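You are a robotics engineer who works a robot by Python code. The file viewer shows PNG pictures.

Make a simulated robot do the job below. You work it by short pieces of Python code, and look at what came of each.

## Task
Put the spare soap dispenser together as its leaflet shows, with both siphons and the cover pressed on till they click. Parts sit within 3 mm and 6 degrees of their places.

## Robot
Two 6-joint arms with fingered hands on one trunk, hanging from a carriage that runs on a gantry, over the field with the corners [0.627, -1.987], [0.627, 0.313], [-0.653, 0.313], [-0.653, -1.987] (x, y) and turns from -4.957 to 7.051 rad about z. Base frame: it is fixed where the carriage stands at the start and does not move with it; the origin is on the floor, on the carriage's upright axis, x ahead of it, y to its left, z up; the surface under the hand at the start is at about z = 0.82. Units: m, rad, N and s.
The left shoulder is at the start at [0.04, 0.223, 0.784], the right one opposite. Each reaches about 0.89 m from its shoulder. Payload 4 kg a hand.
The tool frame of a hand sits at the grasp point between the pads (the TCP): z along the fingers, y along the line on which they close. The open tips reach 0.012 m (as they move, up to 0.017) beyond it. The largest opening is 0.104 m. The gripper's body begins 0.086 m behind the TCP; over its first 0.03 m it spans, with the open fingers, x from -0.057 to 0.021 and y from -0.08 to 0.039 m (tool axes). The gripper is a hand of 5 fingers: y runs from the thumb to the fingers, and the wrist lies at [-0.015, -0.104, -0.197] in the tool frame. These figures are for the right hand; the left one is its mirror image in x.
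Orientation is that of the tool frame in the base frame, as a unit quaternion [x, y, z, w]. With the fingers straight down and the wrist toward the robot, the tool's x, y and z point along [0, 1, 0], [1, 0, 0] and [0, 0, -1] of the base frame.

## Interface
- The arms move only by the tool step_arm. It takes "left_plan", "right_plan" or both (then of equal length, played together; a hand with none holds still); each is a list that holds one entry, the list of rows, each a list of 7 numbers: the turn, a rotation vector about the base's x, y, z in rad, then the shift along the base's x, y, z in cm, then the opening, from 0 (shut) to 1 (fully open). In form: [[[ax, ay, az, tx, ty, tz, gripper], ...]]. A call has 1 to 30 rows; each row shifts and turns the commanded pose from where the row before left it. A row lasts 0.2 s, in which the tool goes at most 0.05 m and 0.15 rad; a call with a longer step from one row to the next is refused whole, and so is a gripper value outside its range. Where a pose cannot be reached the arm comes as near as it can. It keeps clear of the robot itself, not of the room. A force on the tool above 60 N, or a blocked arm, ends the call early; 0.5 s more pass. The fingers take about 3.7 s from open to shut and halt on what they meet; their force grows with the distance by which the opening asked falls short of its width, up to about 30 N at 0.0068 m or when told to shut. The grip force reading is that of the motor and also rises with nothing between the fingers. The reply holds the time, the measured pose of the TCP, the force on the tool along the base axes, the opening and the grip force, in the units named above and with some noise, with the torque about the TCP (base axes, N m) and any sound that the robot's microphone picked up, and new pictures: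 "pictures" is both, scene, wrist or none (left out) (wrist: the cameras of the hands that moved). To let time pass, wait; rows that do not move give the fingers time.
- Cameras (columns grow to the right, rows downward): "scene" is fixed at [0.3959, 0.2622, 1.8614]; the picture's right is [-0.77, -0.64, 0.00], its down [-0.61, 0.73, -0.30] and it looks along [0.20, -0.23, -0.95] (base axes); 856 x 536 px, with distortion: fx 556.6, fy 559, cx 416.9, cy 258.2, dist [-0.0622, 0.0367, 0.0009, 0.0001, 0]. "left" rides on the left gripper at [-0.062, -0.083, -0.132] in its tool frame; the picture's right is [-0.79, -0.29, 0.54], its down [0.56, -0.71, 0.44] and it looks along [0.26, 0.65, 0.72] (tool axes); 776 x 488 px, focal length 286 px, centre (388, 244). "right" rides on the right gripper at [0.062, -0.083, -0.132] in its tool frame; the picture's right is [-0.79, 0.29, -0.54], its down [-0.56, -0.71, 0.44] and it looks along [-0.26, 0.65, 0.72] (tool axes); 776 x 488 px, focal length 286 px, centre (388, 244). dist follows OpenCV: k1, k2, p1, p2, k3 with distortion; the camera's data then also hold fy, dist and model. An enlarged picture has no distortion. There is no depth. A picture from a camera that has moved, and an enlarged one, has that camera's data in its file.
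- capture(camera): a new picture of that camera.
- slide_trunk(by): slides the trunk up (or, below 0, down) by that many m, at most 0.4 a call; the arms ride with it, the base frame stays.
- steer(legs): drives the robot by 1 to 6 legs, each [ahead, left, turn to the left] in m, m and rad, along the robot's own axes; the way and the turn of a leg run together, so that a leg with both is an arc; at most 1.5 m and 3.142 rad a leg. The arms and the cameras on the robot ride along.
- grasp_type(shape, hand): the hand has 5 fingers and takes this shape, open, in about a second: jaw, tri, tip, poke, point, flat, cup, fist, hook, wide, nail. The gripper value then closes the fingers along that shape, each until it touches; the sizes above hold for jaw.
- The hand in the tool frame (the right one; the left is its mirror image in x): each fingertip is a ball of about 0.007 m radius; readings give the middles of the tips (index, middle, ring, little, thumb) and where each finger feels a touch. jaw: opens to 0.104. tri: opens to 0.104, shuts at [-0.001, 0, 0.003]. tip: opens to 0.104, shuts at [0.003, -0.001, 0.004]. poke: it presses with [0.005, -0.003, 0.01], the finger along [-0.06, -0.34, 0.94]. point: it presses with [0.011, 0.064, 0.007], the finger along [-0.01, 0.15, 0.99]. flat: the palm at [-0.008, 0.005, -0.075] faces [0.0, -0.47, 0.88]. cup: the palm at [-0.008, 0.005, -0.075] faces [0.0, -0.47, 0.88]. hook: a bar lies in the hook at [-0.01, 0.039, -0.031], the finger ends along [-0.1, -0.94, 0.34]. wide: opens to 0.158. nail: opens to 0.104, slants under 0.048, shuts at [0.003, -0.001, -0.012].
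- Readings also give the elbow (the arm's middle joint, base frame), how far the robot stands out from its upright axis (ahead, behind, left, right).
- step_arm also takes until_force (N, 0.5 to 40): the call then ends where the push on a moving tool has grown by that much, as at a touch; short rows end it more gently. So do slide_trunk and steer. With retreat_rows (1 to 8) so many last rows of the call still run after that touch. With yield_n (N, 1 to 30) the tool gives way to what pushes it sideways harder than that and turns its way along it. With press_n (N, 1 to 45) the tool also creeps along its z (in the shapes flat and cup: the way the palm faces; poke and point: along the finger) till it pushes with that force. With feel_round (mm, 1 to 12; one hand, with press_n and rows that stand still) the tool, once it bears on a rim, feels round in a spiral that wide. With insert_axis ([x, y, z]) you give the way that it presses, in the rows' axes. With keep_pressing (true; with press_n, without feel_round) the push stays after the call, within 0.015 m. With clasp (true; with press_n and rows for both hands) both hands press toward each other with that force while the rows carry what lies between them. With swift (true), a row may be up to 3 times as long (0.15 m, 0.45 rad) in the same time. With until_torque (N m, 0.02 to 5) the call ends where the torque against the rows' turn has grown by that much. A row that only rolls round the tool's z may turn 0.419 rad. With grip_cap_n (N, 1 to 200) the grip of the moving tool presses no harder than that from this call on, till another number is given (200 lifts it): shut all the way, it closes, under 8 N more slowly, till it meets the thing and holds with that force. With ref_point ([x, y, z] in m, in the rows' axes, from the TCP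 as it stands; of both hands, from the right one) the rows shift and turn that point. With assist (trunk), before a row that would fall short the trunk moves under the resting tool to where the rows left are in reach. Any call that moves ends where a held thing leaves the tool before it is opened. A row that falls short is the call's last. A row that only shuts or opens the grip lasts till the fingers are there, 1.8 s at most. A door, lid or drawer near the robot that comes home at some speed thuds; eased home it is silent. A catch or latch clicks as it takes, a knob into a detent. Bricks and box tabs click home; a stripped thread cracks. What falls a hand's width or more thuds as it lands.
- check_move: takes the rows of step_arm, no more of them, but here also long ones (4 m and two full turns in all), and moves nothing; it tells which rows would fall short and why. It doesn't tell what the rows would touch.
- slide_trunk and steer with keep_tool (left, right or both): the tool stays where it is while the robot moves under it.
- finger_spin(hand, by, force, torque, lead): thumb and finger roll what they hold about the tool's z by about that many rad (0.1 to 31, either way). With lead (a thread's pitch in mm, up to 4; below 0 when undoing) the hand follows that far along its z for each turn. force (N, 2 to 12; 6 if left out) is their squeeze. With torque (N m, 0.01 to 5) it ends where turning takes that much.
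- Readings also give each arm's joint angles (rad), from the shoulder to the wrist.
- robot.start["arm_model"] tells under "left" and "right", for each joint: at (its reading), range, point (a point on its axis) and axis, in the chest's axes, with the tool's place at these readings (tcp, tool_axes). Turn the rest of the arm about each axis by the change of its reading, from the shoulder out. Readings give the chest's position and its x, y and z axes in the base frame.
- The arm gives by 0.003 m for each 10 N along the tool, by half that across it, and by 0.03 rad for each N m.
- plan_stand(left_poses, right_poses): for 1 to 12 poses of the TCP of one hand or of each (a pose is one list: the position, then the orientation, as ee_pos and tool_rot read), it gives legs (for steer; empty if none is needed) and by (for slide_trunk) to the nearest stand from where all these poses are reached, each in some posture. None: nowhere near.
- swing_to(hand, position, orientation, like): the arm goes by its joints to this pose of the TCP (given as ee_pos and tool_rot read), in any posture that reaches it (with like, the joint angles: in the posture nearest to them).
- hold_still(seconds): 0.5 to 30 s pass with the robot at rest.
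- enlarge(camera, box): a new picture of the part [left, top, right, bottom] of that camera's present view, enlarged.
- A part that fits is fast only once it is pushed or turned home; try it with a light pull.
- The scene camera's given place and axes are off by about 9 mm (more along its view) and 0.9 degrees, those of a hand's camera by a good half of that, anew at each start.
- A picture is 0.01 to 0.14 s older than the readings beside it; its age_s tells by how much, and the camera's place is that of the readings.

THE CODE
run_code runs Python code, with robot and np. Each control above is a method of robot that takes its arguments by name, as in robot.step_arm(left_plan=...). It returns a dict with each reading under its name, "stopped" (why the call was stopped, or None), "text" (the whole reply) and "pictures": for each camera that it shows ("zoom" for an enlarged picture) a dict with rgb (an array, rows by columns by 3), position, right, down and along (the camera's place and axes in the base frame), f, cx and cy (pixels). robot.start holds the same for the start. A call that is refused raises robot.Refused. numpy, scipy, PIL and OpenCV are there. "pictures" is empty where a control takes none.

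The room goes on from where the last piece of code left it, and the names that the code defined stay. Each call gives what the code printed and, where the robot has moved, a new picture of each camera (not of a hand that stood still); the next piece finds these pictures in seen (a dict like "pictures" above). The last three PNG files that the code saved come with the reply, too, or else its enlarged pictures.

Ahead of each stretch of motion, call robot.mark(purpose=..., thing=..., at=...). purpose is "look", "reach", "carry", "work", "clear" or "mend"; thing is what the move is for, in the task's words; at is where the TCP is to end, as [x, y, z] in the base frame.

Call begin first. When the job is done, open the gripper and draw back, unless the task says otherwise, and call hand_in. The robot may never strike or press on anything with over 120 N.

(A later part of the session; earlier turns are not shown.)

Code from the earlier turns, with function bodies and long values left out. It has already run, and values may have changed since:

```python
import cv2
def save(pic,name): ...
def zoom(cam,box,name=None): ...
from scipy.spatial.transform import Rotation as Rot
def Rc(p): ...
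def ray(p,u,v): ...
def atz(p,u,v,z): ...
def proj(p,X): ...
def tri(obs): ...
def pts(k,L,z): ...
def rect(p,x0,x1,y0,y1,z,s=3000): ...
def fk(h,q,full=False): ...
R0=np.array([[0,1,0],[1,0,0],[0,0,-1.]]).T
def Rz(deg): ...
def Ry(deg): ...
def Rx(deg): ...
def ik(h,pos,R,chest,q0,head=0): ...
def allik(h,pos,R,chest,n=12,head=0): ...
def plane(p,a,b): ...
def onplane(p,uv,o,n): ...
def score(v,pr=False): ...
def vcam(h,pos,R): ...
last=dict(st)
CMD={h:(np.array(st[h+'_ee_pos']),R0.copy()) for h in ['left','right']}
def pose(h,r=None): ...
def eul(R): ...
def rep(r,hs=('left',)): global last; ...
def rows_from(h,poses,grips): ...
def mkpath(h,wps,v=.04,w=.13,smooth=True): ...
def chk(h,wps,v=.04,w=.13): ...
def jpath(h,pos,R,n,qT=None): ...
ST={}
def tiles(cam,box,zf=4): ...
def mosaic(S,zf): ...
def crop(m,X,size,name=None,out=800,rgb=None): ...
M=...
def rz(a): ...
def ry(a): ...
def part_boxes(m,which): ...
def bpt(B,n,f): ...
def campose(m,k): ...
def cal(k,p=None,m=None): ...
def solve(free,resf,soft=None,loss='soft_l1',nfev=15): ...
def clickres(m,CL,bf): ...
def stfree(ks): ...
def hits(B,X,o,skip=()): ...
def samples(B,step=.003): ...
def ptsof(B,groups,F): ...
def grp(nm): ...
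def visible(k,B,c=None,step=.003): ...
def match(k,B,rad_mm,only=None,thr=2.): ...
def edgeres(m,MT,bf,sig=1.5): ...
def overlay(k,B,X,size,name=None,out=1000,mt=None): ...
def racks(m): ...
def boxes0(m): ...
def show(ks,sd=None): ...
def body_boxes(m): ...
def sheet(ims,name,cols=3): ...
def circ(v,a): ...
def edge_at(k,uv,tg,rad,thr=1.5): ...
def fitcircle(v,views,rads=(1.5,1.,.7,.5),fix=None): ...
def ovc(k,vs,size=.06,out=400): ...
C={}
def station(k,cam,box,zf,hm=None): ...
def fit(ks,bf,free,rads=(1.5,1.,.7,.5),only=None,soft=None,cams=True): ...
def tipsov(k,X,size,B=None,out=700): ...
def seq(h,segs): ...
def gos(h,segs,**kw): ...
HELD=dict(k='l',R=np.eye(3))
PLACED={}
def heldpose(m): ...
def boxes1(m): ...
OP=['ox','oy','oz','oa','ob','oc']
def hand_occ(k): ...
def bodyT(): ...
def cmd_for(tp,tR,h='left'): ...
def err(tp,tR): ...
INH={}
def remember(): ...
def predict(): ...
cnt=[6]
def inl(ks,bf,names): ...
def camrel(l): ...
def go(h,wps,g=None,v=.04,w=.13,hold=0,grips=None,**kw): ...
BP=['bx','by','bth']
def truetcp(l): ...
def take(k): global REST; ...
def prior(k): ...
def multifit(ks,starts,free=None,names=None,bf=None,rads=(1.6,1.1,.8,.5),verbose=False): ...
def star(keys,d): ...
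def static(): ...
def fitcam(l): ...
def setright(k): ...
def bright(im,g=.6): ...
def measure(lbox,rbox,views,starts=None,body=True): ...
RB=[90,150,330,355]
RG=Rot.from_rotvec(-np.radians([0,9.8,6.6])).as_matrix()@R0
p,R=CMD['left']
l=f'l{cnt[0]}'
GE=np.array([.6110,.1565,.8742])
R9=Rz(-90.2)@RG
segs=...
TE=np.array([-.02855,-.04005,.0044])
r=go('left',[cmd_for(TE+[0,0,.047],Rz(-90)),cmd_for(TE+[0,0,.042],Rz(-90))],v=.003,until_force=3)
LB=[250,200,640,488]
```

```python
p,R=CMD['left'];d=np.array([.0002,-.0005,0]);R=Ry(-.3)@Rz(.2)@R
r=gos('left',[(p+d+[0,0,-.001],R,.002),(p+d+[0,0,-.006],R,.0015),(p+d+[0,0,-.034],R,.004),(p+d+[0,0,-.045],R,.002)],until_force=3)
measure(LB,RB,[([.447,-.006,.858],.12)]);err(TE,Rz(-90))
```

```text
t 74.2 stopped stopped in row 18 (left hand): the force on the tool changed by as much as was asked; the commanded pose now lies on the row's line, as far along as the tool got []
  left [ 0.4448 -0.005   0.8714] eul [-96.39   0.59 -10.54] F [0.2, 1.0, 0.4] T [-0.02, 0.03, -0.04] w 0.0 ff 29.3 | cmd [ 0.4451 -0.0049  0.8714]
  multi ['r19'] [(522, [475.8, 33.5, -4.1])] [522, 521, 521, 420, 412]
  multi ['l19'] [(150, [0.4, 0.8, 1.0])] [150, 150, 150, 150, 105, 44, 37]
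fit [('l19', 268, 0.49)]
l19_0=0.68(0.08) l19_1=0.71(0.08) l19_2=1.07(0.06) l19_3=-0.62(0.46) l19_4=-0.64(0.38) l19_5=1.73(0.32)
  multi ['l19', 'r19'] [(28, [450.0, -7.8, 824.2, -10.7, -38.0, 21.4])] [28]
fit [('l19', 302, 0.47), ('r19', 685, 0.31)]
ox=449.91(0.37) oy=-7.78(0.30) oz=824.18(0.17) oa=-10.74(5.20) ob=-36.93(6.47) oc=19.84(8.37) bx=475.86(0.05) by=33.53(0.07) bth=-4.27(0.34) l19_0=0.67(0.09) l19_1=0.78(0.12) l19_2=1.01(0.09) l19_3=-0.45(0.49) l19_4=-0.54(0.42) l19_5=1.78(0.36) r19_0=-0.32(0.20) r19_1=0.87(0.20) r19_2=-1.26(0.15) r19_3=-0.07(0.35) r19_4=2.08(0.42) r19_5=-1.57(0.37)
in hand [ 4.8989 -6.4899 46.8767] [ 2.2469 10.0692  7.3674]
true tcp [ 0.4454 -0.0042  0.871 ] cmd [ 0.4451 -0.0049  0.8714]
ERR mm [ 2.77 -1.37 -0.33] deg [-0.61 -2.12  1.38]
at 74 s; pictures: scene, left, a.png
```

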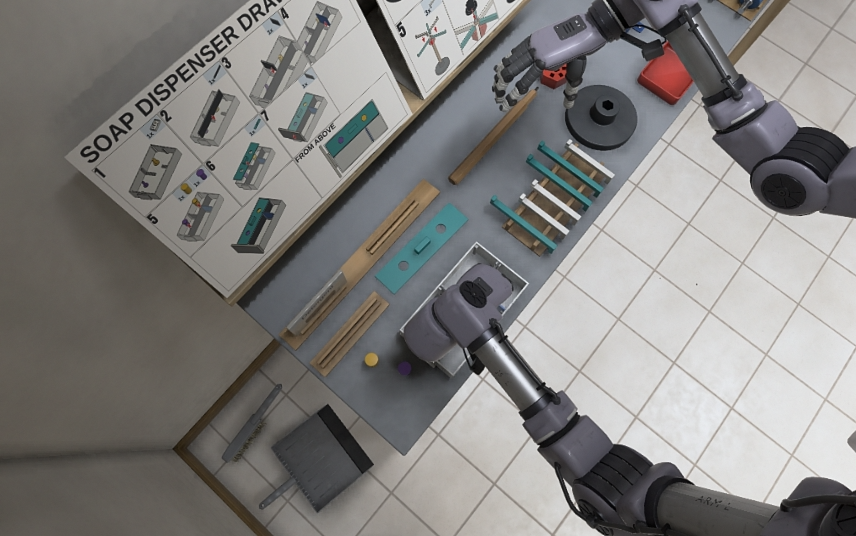

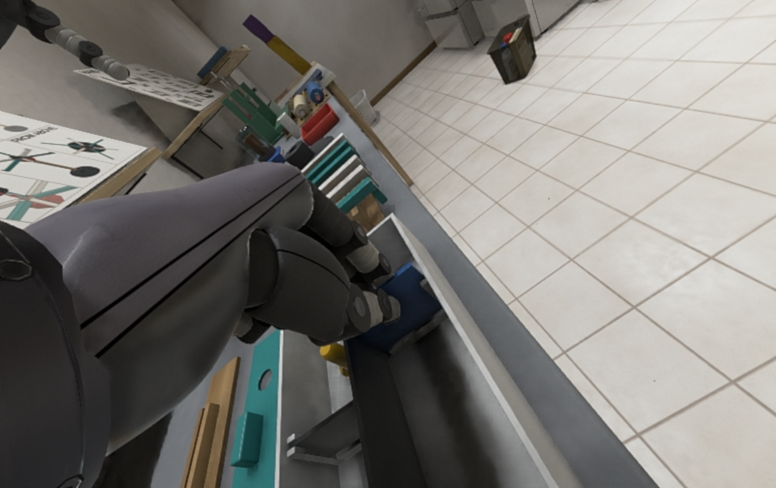

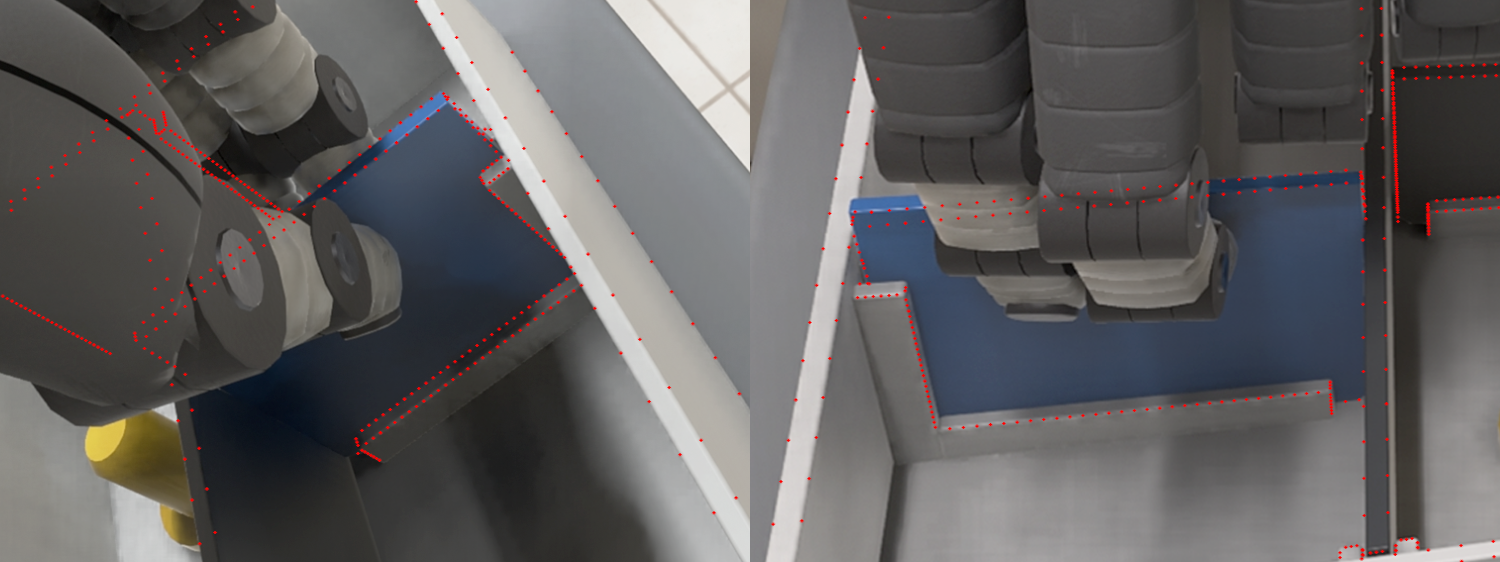

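```python
PLACED['e']=(TE.copy(),Rz(-90),*part_boxes(M,'e')['e'][2:]);HELD['k']=None;INH.clear()
for n in ['ys','ps']: C[n]=fitcircle(C[n],['s','r2','r3','l3','l2'])
SI={'y':dict(rt=.0104,H=.033,hf=.0285),'p':dict(rt=.0084,H=.033,hf=.0285)}
ims=[]
for n in 'yp':
    c=C[n+'s'];s_=SI[n];z0=c[2]-s_['H']
    ims+=[ovc(k,[[c[0],c[1],z0+.017,0],c,[c[0],c[1],z0+s_['hf'],.012],[c[0],c[1],z0,s_['rt']]],.07,400) for k in ['r2','l3','l12']]
    c=C[n+'p'];ims+=[ovc('r3',[[c[0],c[1],.84,0],c,[c[0],c[1],.8275,s_['rt']+.002]],.07,400)]
sheet(ims,'b.png',4)
RS=Rz(-90)@R0
GY=np.array([C['ys'][0]-.001,C['ys'][1]+.0012,.8536-.0095+.0035])
robot.mark(purpose='clear',thing='blue divider',at=[.445,-.005,.905])
r=go('left',[],g=.18,hold=1)
p,R=CMD['left'];r=gos('left',[(p+[0,0,.032],R,.016)])
robot.mark(purpose='reach',thing='yellow siphon',at=GY.tolist())
segs=[([.46,.03,.92],RS,.03),([.535,.195,.91],RS,.04),([GY[0],GY[1],.879],RS,.014)]
chk('left',seq('left',segs+[(GY,RS,.02)]),.0499,.1499)
r=gos('left',segs,g=.37);print(r['left_fingertips'])
cnt[0]+=1;l=f'l{cnt[0]}';station(l,'left',[200,100,776,488],3);fitcam(l);print(truetcp(l)[0],CMD['left'][0])
overlay(l,boxes1(M),[.52,.17,.86],.2,'a.png')
```

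```text
[544.4344 214.3362 853.4186  11.7725] med 0.29 239
[489.0853 187.8171 853.5201  11.6754] med 0.48 237
t 75.9 stopped None []
  left [ 0.4447 -0.005   0.8712] eul [-96.39   0.59 -10.54] F [0.0, 0.4, 0.0] T [0.0, -0.04, -0.02] w 0.0191 ff 0.1 | cmd [ 0.4451 -0.0049  0.8714]
t 76.8 stopped None []
  left [ 0.445  -0.006   0.9033] eul [-96.28   0.57 -10.43] F [-0.1, -0.6, 0.6] T [-0.01, -0.02, -0.03] w 0.0191 ff 0.0 | cmd [ 0.4451 -0.0049  0.9034]
every row is in reach
left fingertips at the last pose, as now bent (base frame): [[0.536, 0.198, 0.844], [0.553, 0.199, 0.844], [0.569, 0.222, 0.904], [0.585, 0.225, 0.91], [0.543, 0.233, 0.845]]
t 79.1 stopped None []
  left [0.5432 0.2145 0.8793] eul [-90.11   0.    -0.  ] F [-0.9, 0.0, 0.9] T [-0.04, 0.04, 0.0] w 0.0373 ff 0.0 | cmd [0.5434 0.2155 0.879 ]
[[-0.0085, 0.0274, 0.0039], [0.0107, 0.0255, 0.0039], [0.0263, -0.0071, -0.0556], [0.0413, -0.0099, -0.0617], [0.0005, -0.0267, 0.0036]]
  multi ['l20'] [(317, [-0.4, 2.7, 0.2])] [317, 215, 212, 197, 195, 133, 94]
fit [('l20', 460, 0.38)]
l20_0=-0.51(0.13) l20_1=2.81(0.11) l20_2=-0.18(0.11) l20_3=-0.10(0.37) l20_4=0.95(0.46) l20_5=-1.85(0.32)
[0.5437 0.2145 0.8789] [0.5434 0.2155 0.879 ]
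at 79 s; pictures: scene, left, b.png, a.png
```

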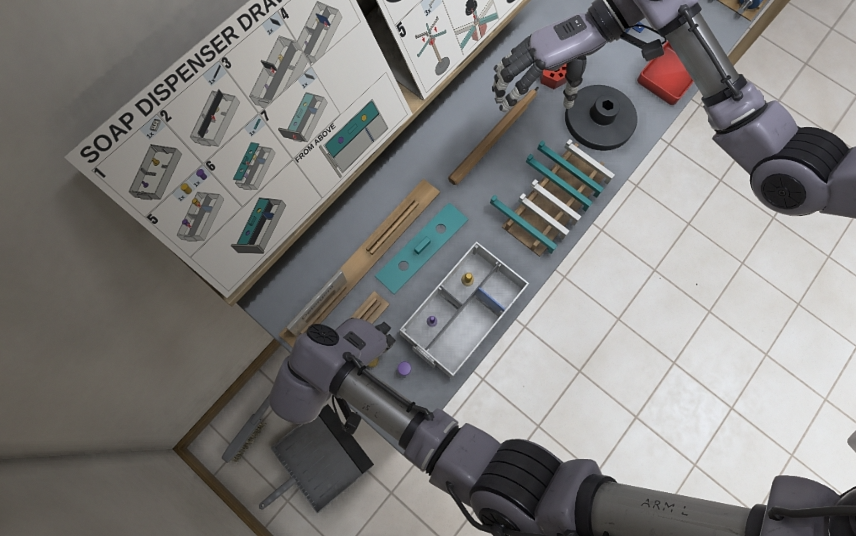

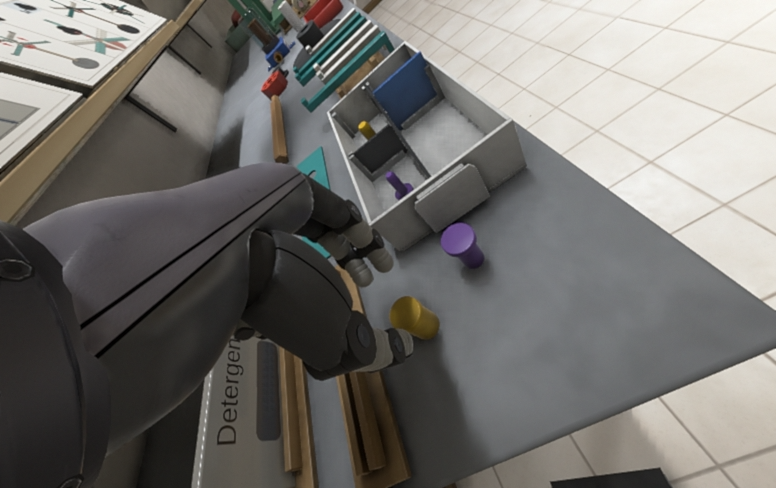

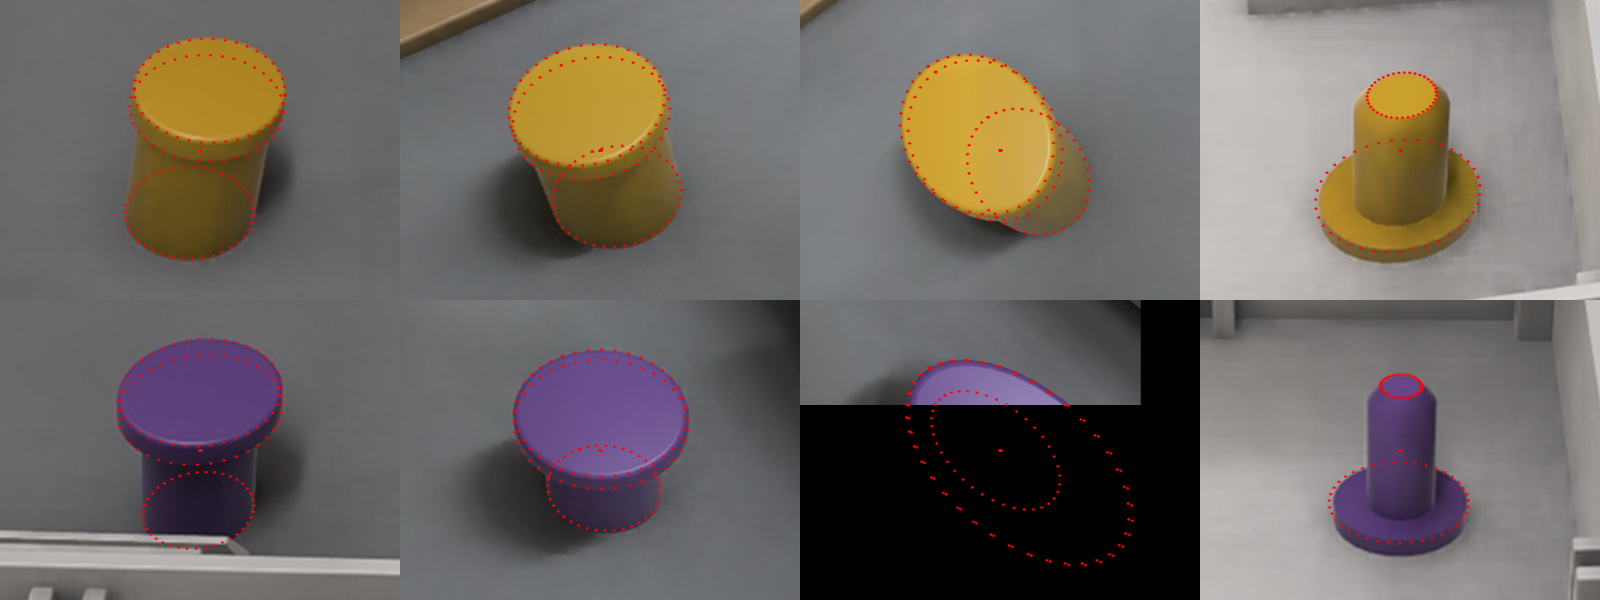

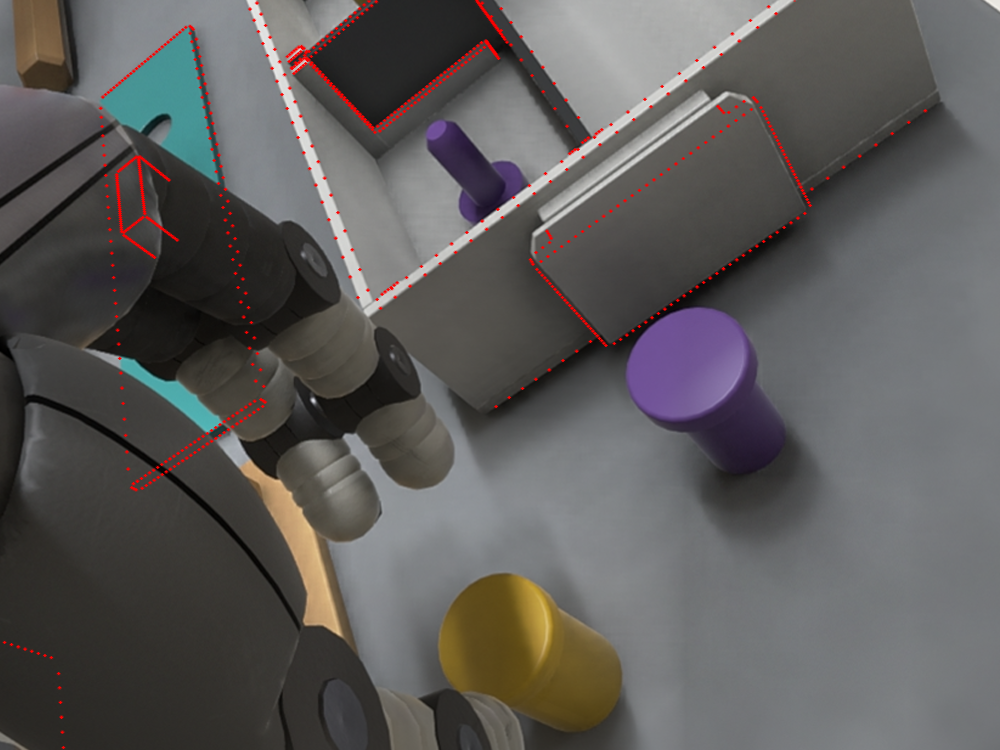

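```python
r=go('left',[(GY,RS)],v=.01)
r=go('left',[],g=0.,hold=3,grip_cap_n=15);print(r['left_fingertips'],r['left_touch'])
zoom('left',[330,230,480,370],'a.png');zoom('right',[160,150,290,232],'b.png')
```

```text
t 80.4 stopped None []
  left [0.5433 0.2154 0.8473] eul [-90.11   0.    -0.  ] F [0.4, -0.1, 0.1] T [-0.02, 0.0, -0.01] w 0.0373 ff 0.2 | cmd [0.5434 0.2155 0.8476]
t 82.6 stopped None []
  left [0.5435 0.2153 0.8474] eul [-90.23  -0.     0.11] F [-0.1, 0.5, 0.3] T [-0.01, 0.03, -0.01] w 0.0148 ff 14.8 | cmd [0.5434 0.2155 0.8476]
[[-0.0072, 0.0164, 0.0041], [0.01, 0.0128, 0.0047], [0.0262, -0.0061, -0.0645], [0.0422, -0.0097, -0.0686], [-0.0003, -0.0126, 0.0015]] [[-0.0051, 0.0116, 0.002], [0.0068, 0.0102, 0.0031], None, None, [0.0007, -0.0067, 0.0026]]
at 83 s; pictures: scene, left, a.png, b.png
```

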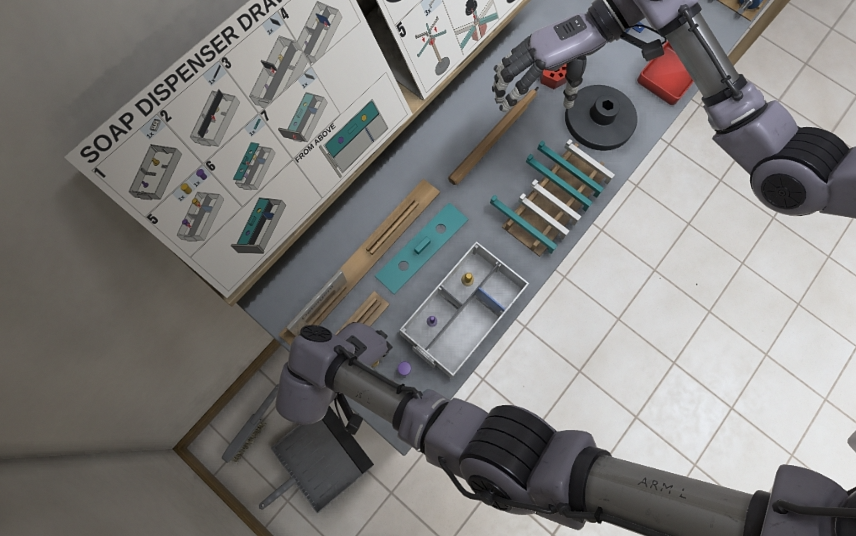

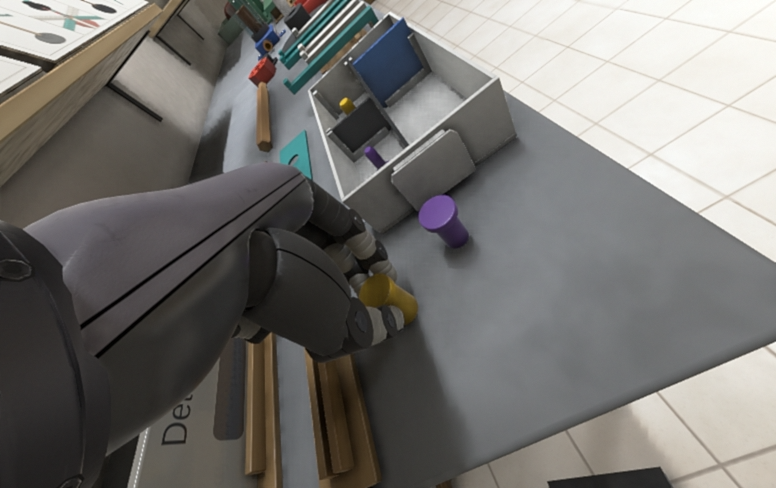

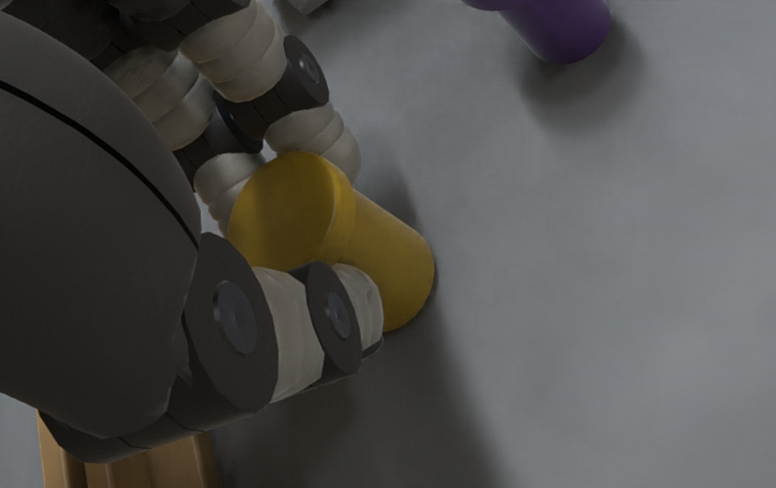

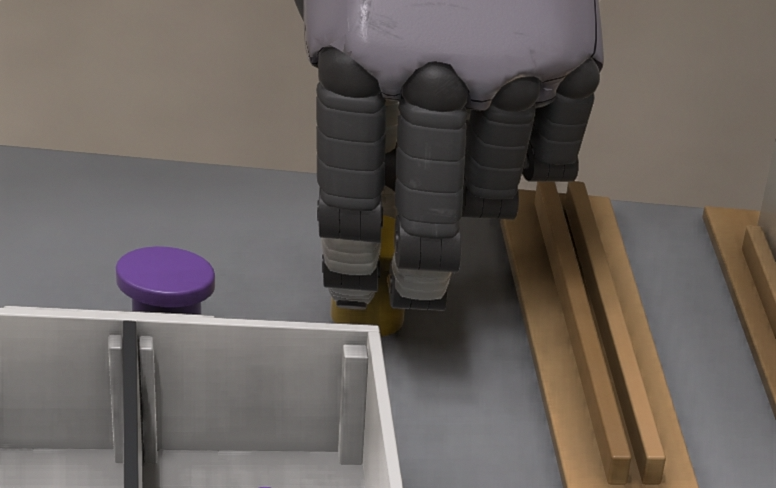

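```python
M.update(bx=.47593,by=.0336,bth=-.0045)
def post(n):
    bo,bR=bodyT();return bo+bR@[.03258,.0531*(1 if n=='p' else -1),.0348]
def sipose(m): return np.array([m['ox'],m['oy'],m['oz']]),Rot.from_rotvec([m['oa'],m['ob'],0]).as_matrix()
def sipts(n,c):
    o,R=sipose(M);s=SI[n];v=R.T@(c['position']-o);a0=np.arctan2(v[1],v[0]);dist=np.hypot(v[0],v[1]);out=[]
    def arc(r,z,aa):
        for a in aa: out.append(([r*np.cos(a),r*np.sin(a),z],[-np.sin(a),np.cos(a),0]))
    h=np.arccos(min(s['rt']/dist,1));hf=np.arccos(min(.012/dist,1))
    arc(s['rt'],0,a0+np.linspace(-h,h,24));arc(.01175,s['H'],a0+np.linspace(hf,2*np.pi-hf,24));arc(.012,s['hf'],a0+np.linspace(-hf,hf,16))
    for sg in(1,-1):
        for z in np.linspace(.002,.02,10): out.append(([s['rt']*np.cos(a0+sg*h),s['rt']*np.sin(a0+sg*h),z],[0,0,1]))
    return np.array([x[0] for x in out]),np.array([x[1] for x in out],float)
def issi(n,px):
    px=px.astype(float)+1
    return (px[...,0]>1.6*px[...,2])&(px[...,1]>1.3*px[...,2]) if n=='y' else (px[...,2]>1.35*px[...,1])&(px[...,0]>1.1*px[...,1])
def fitsi(n,ks,rads=(2.5,1.8,1.2,.8,.5)):
    fr=OP[:5]
    for rad in rads:
        obs=[];o,R=sipose(M)
        for k in ks:
            c=cal(k);X,D=sipts(n,c);W=X@R.T+o;uv=proj(c,W);tg=proj(c,W+D@R.T*1e-4)-uv;tg/=np.linalg.norm(tg,axis=1)[:,None];hid=hits(boxes1(M),W,c['position'])
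            for i in range(len(X)):
                if hid[i]: continue
                e=edge_at(k,uv[i],tg[i],max(1.5,rad*1e-3*c['f']/((W[i]-c['position'])@c['along'])))
                if e is None: continue
                q=np.array([e[0]+3*e[1],e[0]-3*e[1]]).round().astype(int)
                if issi(n,c['rgb'][q[:,1],q[:,0]]).any(): obs.append((c,X[i],*e))
        def res(m):
            o,R=sipose(m);return np.array([(proj(c,o+R@x)[0]-u)@nr for c,x,u,nr in obs])/max(1,rad*1.5)
        sd=solve(fr,res,loss='cauchy',nfev=8)
    show(fr,sd);o,R=sipose(M);print(len(obs),np.median(np.abs(res(M))).round(2),'bottom - post top',(o-post(n))*1000,'tilt',np.degrees([M['oa'],M['ob']]))
    ims=[]
    for k in ks:
        c=overlay(k,boxes1(M),o+[0,0,.008],.085,None,750);im=bright(c['ov'],.7);X,_=sipts(n,c)
        for a in proj(c,np.vstack([X@R.T+o,circ([*post(n),.005 if n=='y' else .003],np.linspace(0,6.28,20))])): cv2.circle(im,(int(a[0]*16),int(a[1]*16)),20,(0,255,0),-1,cv2.LINE_AA,4)
        ims.append(im)
    sheet(ims,'a.png',2)
PY=post('y');TY=PY+[-.001,.002,.034]
robot.mark(purpose='carry',thing='yellow siphon',at=(TY-[0,0,.034]).tolist())
r=gos('left',[(GY+[0,0,.02],RS,.008),(GY+[-.003,-.015,.06],RS,.02),([.53,.13,.918],RS,.035),(TY+[.002,.02,.025],RS,.035),(TY+[0,0,.014],RS,.014),(TY,RS,.007)]);print(r['left_touch'])
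l,r_=measure(LB,RB,[([.508,-.02,.87],.1)])
p,R=truetcp(l);M.update(zip(OP,[*(p+R@[.001,.002,.027]),0,0,0]));fitsi('y',[l,r_])
```

```text
t 86.4 stopped None []
  left [ 0.5064 -0.0182  0.8889] eul [-90.23   0.23  -0.23] F [0.6, -0.4, 0.0] T [0.02, 0.02, -0.01] w 0.0134 ff 15.3 | cmd [ 0.5073 -0.0176  0.8889]
[[-0.0044, 0.0125, 0.0018], [0.0067, 0.0103, 0.0031], None, None, [0.0015, -0.0077, 0.001]]
  multi ['r21'] [(507, [476.0, 33.5, -4.5])] [507, 507, 507, 505, 416]
  multi ['l21'] [(254, [-0.3, 0.6, -0.7])] [254, 254, 254, 247, 182, 171, 142]
fit [('l21', 470, 0.65)]
l21_0=-0.00(0.07) l21_1=0.70(0.08) l21_2=-0.69(0.05) l21_3=0.47(0.42) l21_4=-1.07(0.35) l21_5=0.86(0.25)
true tcp [ 0.5068 -0.0176  0.8885] cmd [ 0.5073 -0.0176  0.8889]
ox=506.51(0.07) oy=-19.59(0.07) oz=862.39(0.08) oa=65.41(4.37) ob=21.09(2.81)
65 0.47 bottom - post top [-1.8365  0.1093  7.4826] tilt [3.7476 1.2082]
at 86 s; pictures: scene, left, a.png
```

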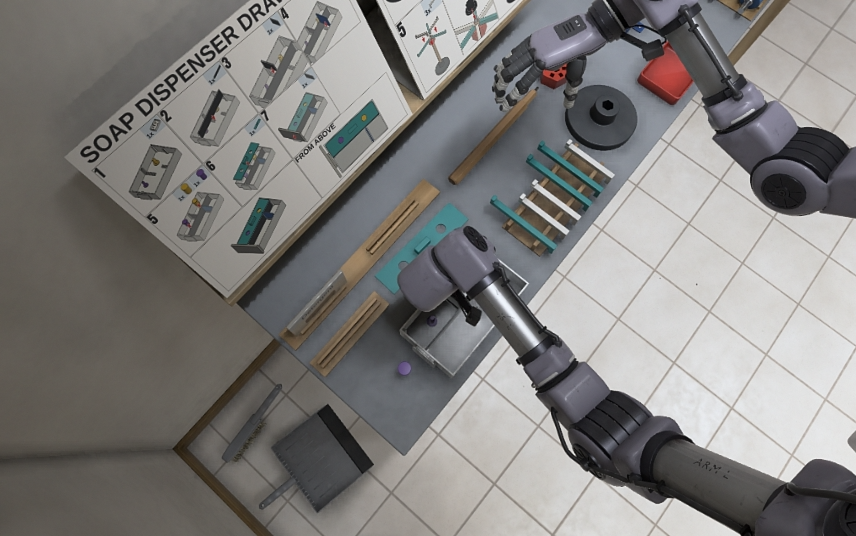

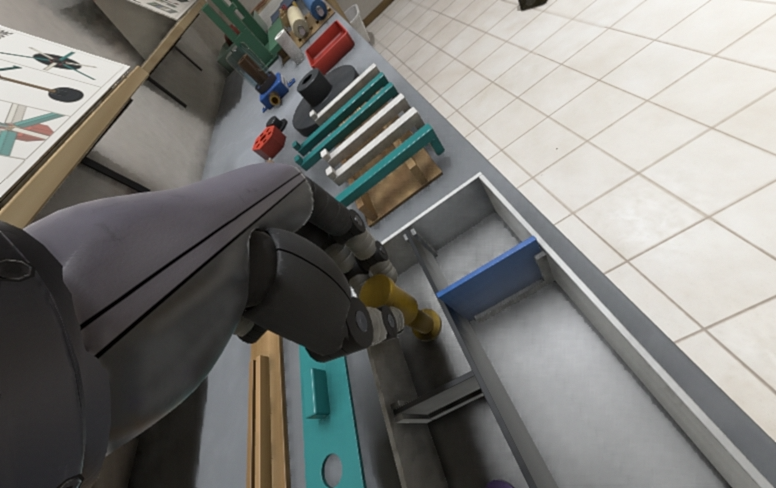

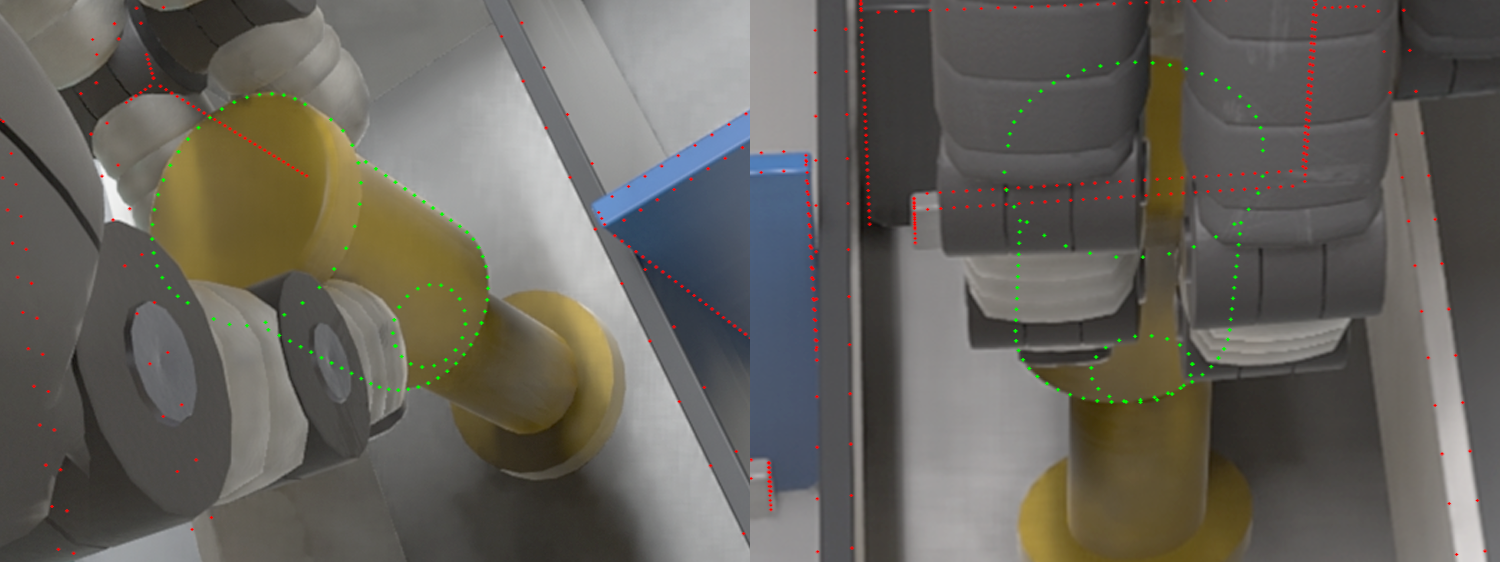

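```python
def si_cmd(n,dz,gain=1.):
    o,R=sipose(M);p,Rh=CMD['left'];pm=truetcp(f'l{cnt[0]}')[0];dR=R.T
    return post(n)+[0,0,dz]+dR@(pm-o)+gain*(p-pm),dR@Rh
a=si_cmd('y',.003,.5);b=si_cmd('y',-.004,.5);c=si_cmd('y',-.021,.5);d=si_cmd('y',-.029,.5);print(a[0],eul(a[1]),d[0])
r=gos('left',[(*a,.002),(*b,.002),(*c,.004),(*d,.0015)],until_force=5);print(r['text'])
```

```text
[ 0.5083 -0.016   0.884 ] [-90.0395  -1.2074  -3.7481] [ 0.5083 -0.016   0.852 ]
t 90.9 stopped stopped in row 18 (left hand): the force on the tool changed by as much as was asked; the commanded pose now lies on the row's line, as far along as the tool got []
  left [ 0.5076 -0.0169  0.8532] eul [-90.27  -1.37  -3.79] F [-1.1, 0.7, 1.7] T [0.01, 0.01, -0.01] w 0.0133 ff 15.0 | cmd [ 0.5083 -0.016   0.8532]
time_s: 90.9
left_ee_pos: [0.5076, -0.0169, 0.8532]
left_tool_rot: [0.999, -0.002, 0.012, 0.033]
left_force: [-1.1, 0.7, 1.7]
left_torque: [0.01, 0.01, -0.01]
left_grip_width: 0.0133
left_finger_force: 15.0
left_shape: tri
left_fingertips: [[-0.0072, 0.0164, 0.0041], [0.01, 0.0128, 0.0047], [0.0271, -0.005, -0.0664], [0.0435, -0.0067, -0.0707], [-0.0003, -0.0133, 0.0027]]
left_touch: [[-0.0051, 0.0123, 0.0019], [0.0072, 0.0099, 0.0027], -, -, [0.0014, -0.0084, 0.003]]
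left_joint angles: [0.298, 0.087, 0.0, 1.225, 0.787, -1.396, -1.471]
left_elbow: [0.2104, 0.1087, 1.1274]
right_ee_pos: [0.58, -0.2442, 1.0957]
right_tool_rot: [0.324, 0.928, 0.165, -0.077]
right_force: [-1.1, -0.1, 0.3]
right_torque: [0.0, 0.0, -0.01]
right_grip_width: 0.1036
right_finger_force: 0.1
right_shape: jaw
right_fingertips: [[0.0109, 0.0584, 0.0032], [-0.0098, 0.0592, 0.0046], [-0.031, 0.0591, 0.0004], [-0.0544, 0.0546, -0.0178], [0.0008, -0.0585, 0.0017]]
right_joint angles: [0.693, -0.188, 0.0, 1.251, 0.728, -1.576, -0.785]
right_elbow: [0.2268, -0.3175, 1.208]
left joints allow a turn about the tool's z of: [1.047, -1.396]
trunk travel left (down, up): [-0.702, 0.098]
robot x, y, heading: [-0.0102, -0.0977, -0.221]
stands out: [0.693, 0.094, 0.365, 0.288]
chest position: [-0.0106, -0.1013, 1.4488]
chest axes: [[0.9755, -0.2201, 0.0], [0.2201, 0.9755, 0.0], [0.0, 0.0, 1.0]]
heard: snap
stopped in row 18 (left hand): the force on the tool changed by as much as was asked; the commanded pose now lies on the row's line, as far along as the tool got
at 91 s; pictures: scene, left
```

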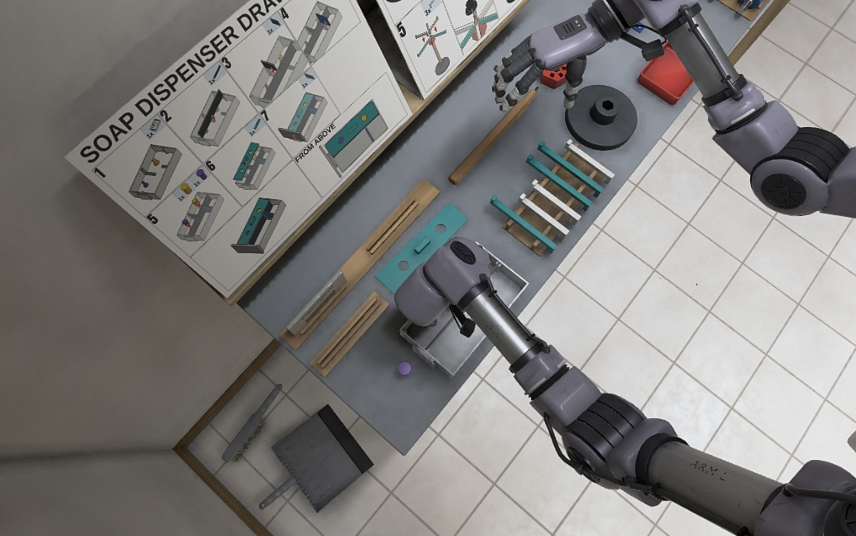

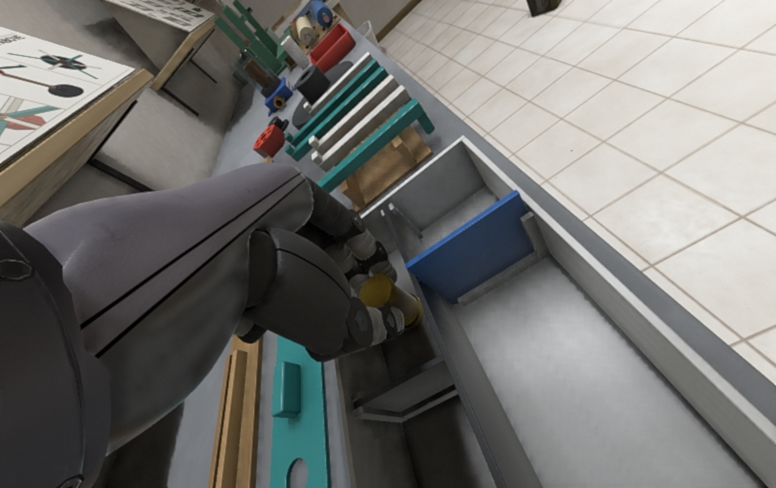

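```python
def rep(r,hs=('left',)):
    global last
    last=r
    extra=[l for l in r['text'].split('\n') if not l.startswith(('left_','right_','time_s','trunk','robot x','stands','chest','left joints','stopped'))]
    print('t',r['time_s'],'stopped',(r['stopped'] or '')[:90],extra)
    for h in hs:
        p,R=pose(h,r);print(' ',h,p,'eul',eul(R).round(2),'F',r[h+'_force'],'Fm',r.get(h+'_mean force'),'T',r[h+'_torque'],'w',r[h+'_grip_width'],'ff',r[h+'_finger_force'],'| cmd',CMD[h][0])
    return r
robot.mark(purpose='work',thing='yellow siphon',at=CMD['left'][0].tolist())
r=go('left',[],hold=5,press_n=10,insert_axis=[0,0,-1])
p,R=CMD['left'];r=go('left',[(p+[0,0,.002],R)],v=.001,hold=4)
l,r_=measure([250,130,700,488],RB,[([.508,-.02,.86],.1)])
p,R=truetcp(l);M.update(zip(OP,[*(p+R@[-.0003,.002,.026]),0,0,0]));fitsi('y',[l,r_])
```

```text
t 92.1 stopped  []
  left [ 0.5077 -0.0165  0.8538] eul [-90.28  -1.37  -3.9 ] F [-2.9, 1.8, 9.5] Fm [-2.94, 0.44, 7.99] T [0.0, 0.01, 0.0] w 0.0135 ff 14.7 | cmd [ 0.5083 -0.016   0.8532]
t 93.4 stopped  []
  left [ 0.5075 -0.0167  0.8541] eul [-90.27  -1.37  -3.79] F [-2.4, -0.6, 6.6] Fm [-2.24, 0.14, 6.03] T [0.04, 0.0, 0.07] w 0.0136 ff 15.0 | cmd [ 0.5083 -0.016   0.8552]
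  multi ['r22'] [(460, [476.0, 33.3, -4.4])] [460, 459, 459, 459, 380]
  multi ['l22'] [(246, [-0.2, 1.3, 0.6])] [246, 246, 246, 138, 129, 104, 99]
fit [('l22', 472, 0.73)]
l22_0=0.25(0.05) l22_1=1.45(0.05) l22_2=0.63(0.03) l22_3=1.02(0.31) l22_4=-2.89(0.31) l22_5=-0.75(0.19)
true tcp [ 0.5083 -0.0169  0.8529] cmd [ 0.5083 -0.016   0.8552]
ox=508.53(0.06) oy=-20.55(0.07) oz=826.70(0.08) oa=24.86(4.39) ob=11.76(2.93)
61 0.63 bottom - post top [  0.1733  -0.5626 -28.2078] tilt [1.4243 0.6736]
at 93 s; pictures: scene, a.png
```

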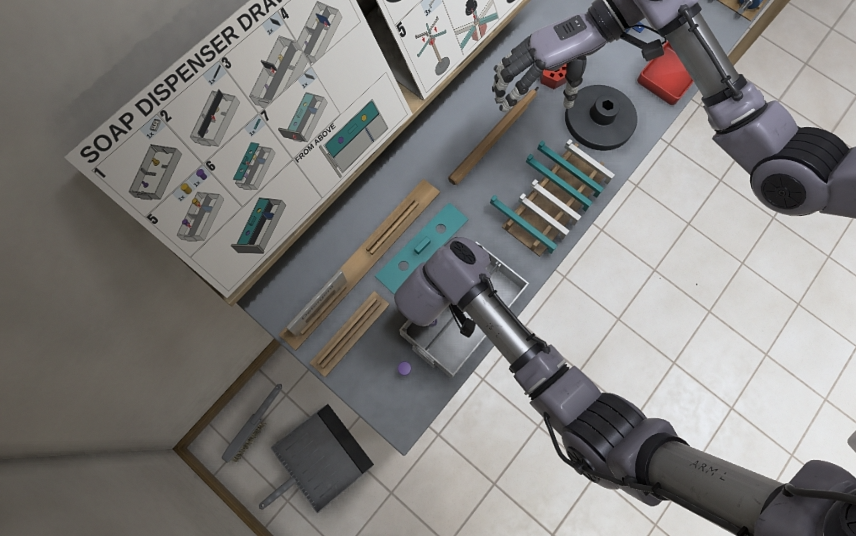

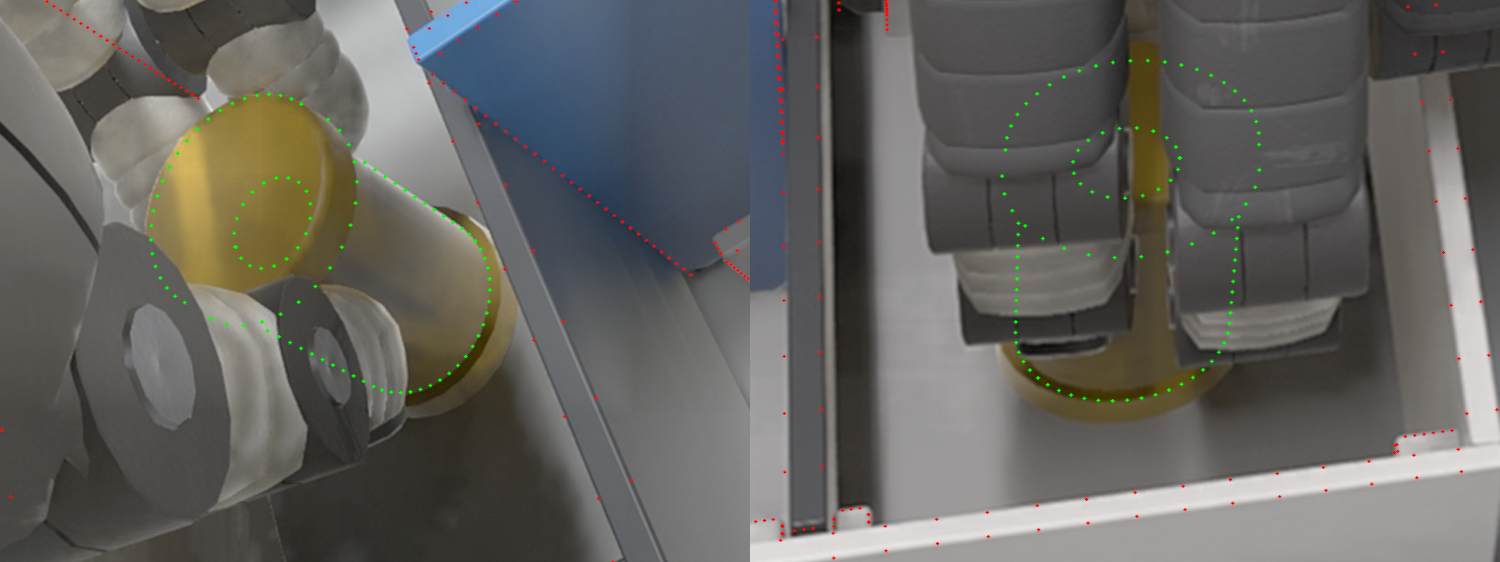

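```python
p,R=CMD['left'];r=go('left',[(p+[0,0,.004],R)],v=.0015,hold=5)
l,r_=measure([250,130,700,488],RB,[([.508,-.02,.86],.1),([.475,.03,.85],.3)],body=False)
```

```text
t 95.1 stopped  []
  left [ 0.5079 -0.0169  0.8572] eul [-90.16  -1.37  -3.79] F [-1.0, 0.1, -1.7] Fm [-0.24, 0.25, -2.0] T [0.04, 0.01, -0.01] w 0.0135 ff 15.5 | cmd [ 0.5083 -0.016   0.8592]
  multi ['l23'] [(143, [0.5, 1.1, 2.3])] [143, 143, 142, 135, 101, 96, 95]
fit [('l23', 448, 0.83)]
l23_0=0.45(0.06) l23_1=0.09(0.06) l23_2=2.75(0.03) l23_3=-6.92(0.33) l23_4=0.29(0.38) l23_5=-2.63(0.25)
true tcp [ 0.5079 -0.0171  0.8537] cmd [ 0.5083 -0.016   0.8592]
at 95 s; pictures: scene, a.png
```

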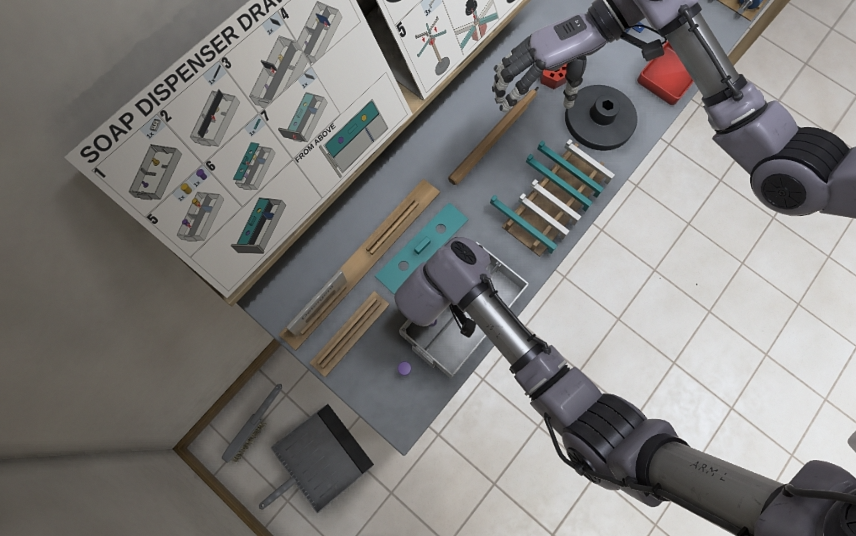

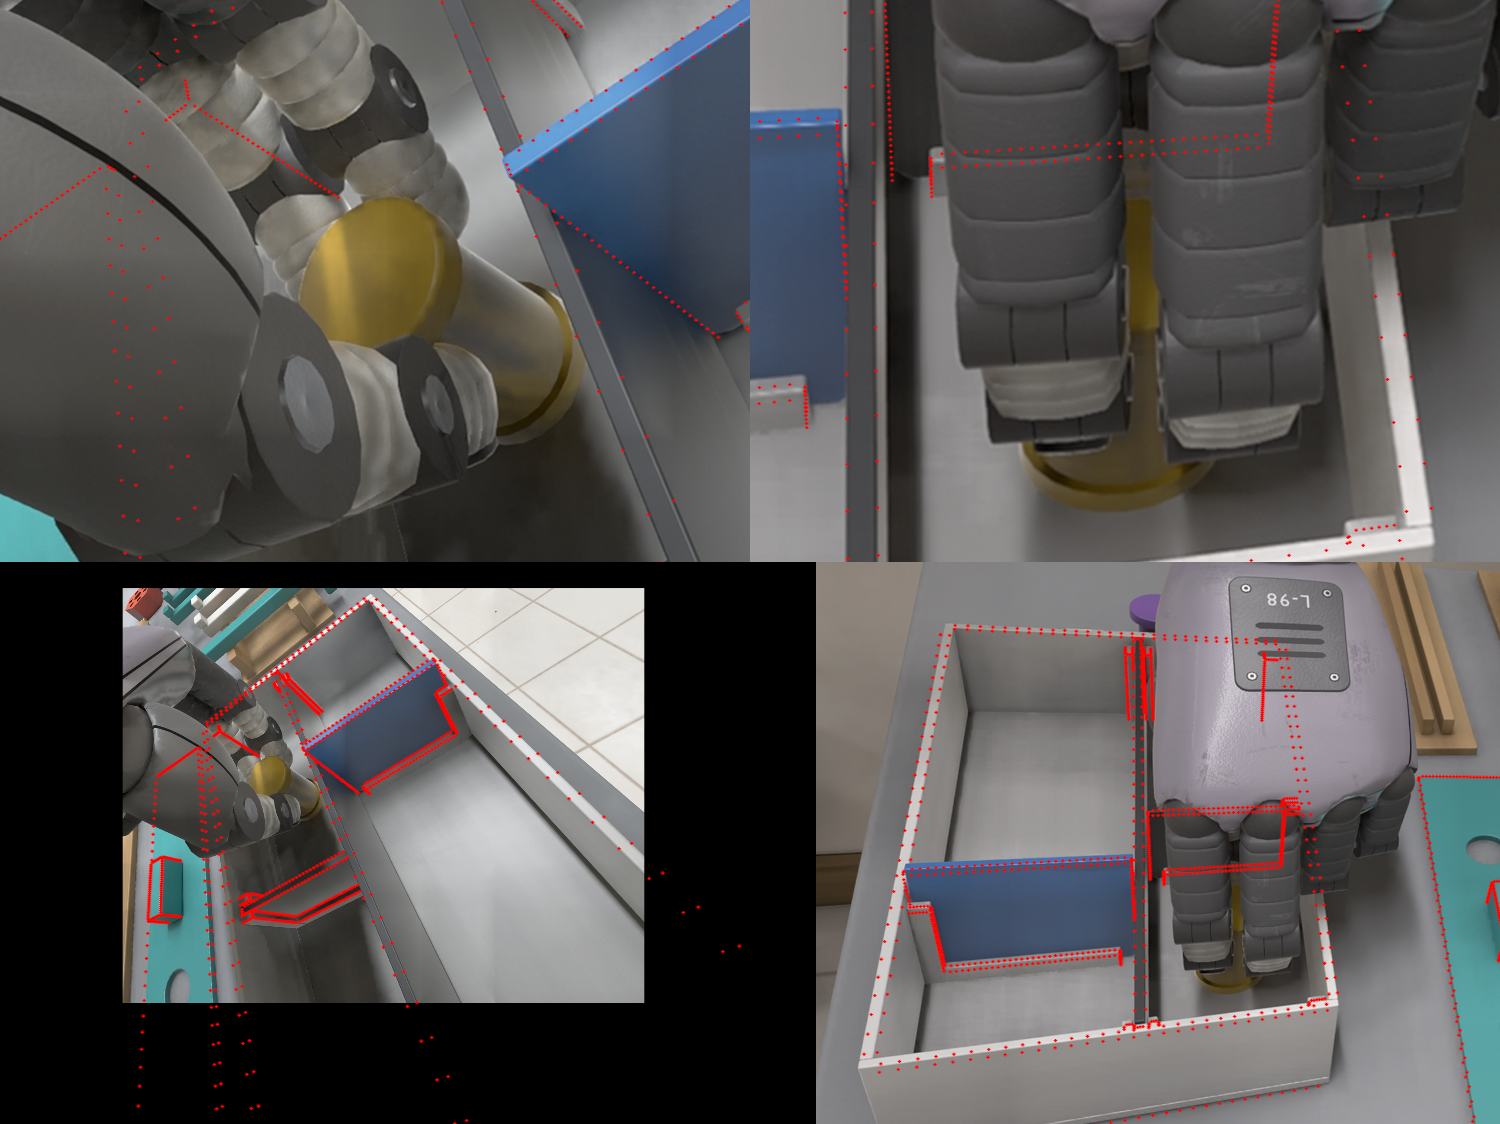

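```python
p,R=CMD['left'];r=go('left',[(p+[0,0,-.003],R)],v=.0015)
robot.mark(purpose='clear',thing='yellow siphon',at=[.508,-.016,.895])
r=go('left',[],g=.31,hold=1)
p,R=CMD['left'];r=gos('left',[(p+[0,0,.04],R,.014)])
print('z offset',pose('left')[0]-CMD['left'][0])
dz=pose('left')[0][2]-CMD['left'][0][2];CMD['left']=(CMD['left'][0]+[0,0,dz],CMD['left'][1])
RP=Rz(-15)@R0
GS=np.array([C['ps'][0],C['ps'][1],.8536-.0095+.0035])-RP@[.0,.002,0]
robot.mark(purpose='reach',thing='purple siphon',at=GS.tolist())
r=gos('left',[([.505,.01,.912],Rz(-82)@R0,.03),([.489,.172,.905],Rz(-20)@R0,.04),([GS[0],GS[1],.879],RP,.014)],g=.37)
cnt[0]+=1;l=f'l{cnt[0]}';r_=f'r{cnt[0]}';station(l,'left',[200,100,776,488],3);station(r_,'right',RB,6);hand_occ(r_);setright(r_)
multifit([r_],star(BP[:2],.0015),BP,static());fitcam(l);print(truetcp(l)[0],CMD['left'][0])
bo,bR=bodyT();s=zoom('scene',[420,235,540,310]);ST['sx']=dict(cam='scene',pics=[s]);mosaic(ST['sx'],6)
v=fitcircle([*post('y')[:2],.861,.01175],['sx',r_]);print('yellow top in body',bR.T@(v[:3]-bo)*1000)
sheet([overlay(r_,boxes1(M),[.5,0,.85],.15,None,700)['ov'],overlay(l,boxes1(M),[.49,.16,.85],.15,None,700)['ov']],'a.png',2)
```

```text
t 96.0 stopped  []
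  left [ 0.5078 -0.0174  0.8538] eul [-90.27  -1.37  -3.79] F [-0.7, 0.2, 2.7] Fm None T [0.0, 0.01, 0.01] w 0.0137 ff 14.9 | cmd [ 0.5083 -0.016   0.8562]
t 97.5 stopped  []
  left [ 0.5079 -0.0174  0.8525] eul [-90.28  -1.37  -3.9 ] F [-1.3, 0.1, 0.0] Fm [-0.48, 0.23, 1.15] T [0.0, -0.01, 0.01] w 0.0331 ff 0.0 | cmd [ 0.5083 -0.016   0.8562]
t 98.7 stopped  []
  left [ 0.5068 -0.0171  0.8936] eul [-90.16  -1.37  -3.9 ] F [-0.3, 0.2, -0.3] Fm None T [-0.01, -0.03, 0.03] w 0.0332 ff 0.0 | cmd [ 0.5083 -0.016   0.8962]
z offset [-0.0015 -0.0011 -0.0026]
t 102.0 stopped  []
  left [0.4853 0.1883 0.8778] eul [-15.27  -0.11   0.23] F [0.0, -0.2, -1.6] Fm None T [0.03, -0.03, 0.04] w 0.0384 ff 0.0 | cmd [0.4872 0.1883 0.879 ]
  multi ['r24'] [(720, [476.2, 33.9, -10.4])] [720, 720, 720, 552, 419]
  multi ['l24'] [(300, [0.2, 0.6, -0.2])] [300, 299, 299, 299, 298, 189, 114]
fit [('l24', 476, 0.46)]
l24_0=-0.16(0.06) l24_1=0.85(0.09) l24_2=0.10(0.06) l24_3=1.40(0.39) l24_4=1.94(0.30) l24_5=-0.21(0.31)
[0.4866 0.1886 0.8765] [0.4872 0.1883 0.879 ]
[508.1731 -19.808  861.8358  11.7754] med 0.33 100
yellow top in body [ 32.4949 -53.3459  41.7249]
at 102 s; pictures: scene, left, a.png
```

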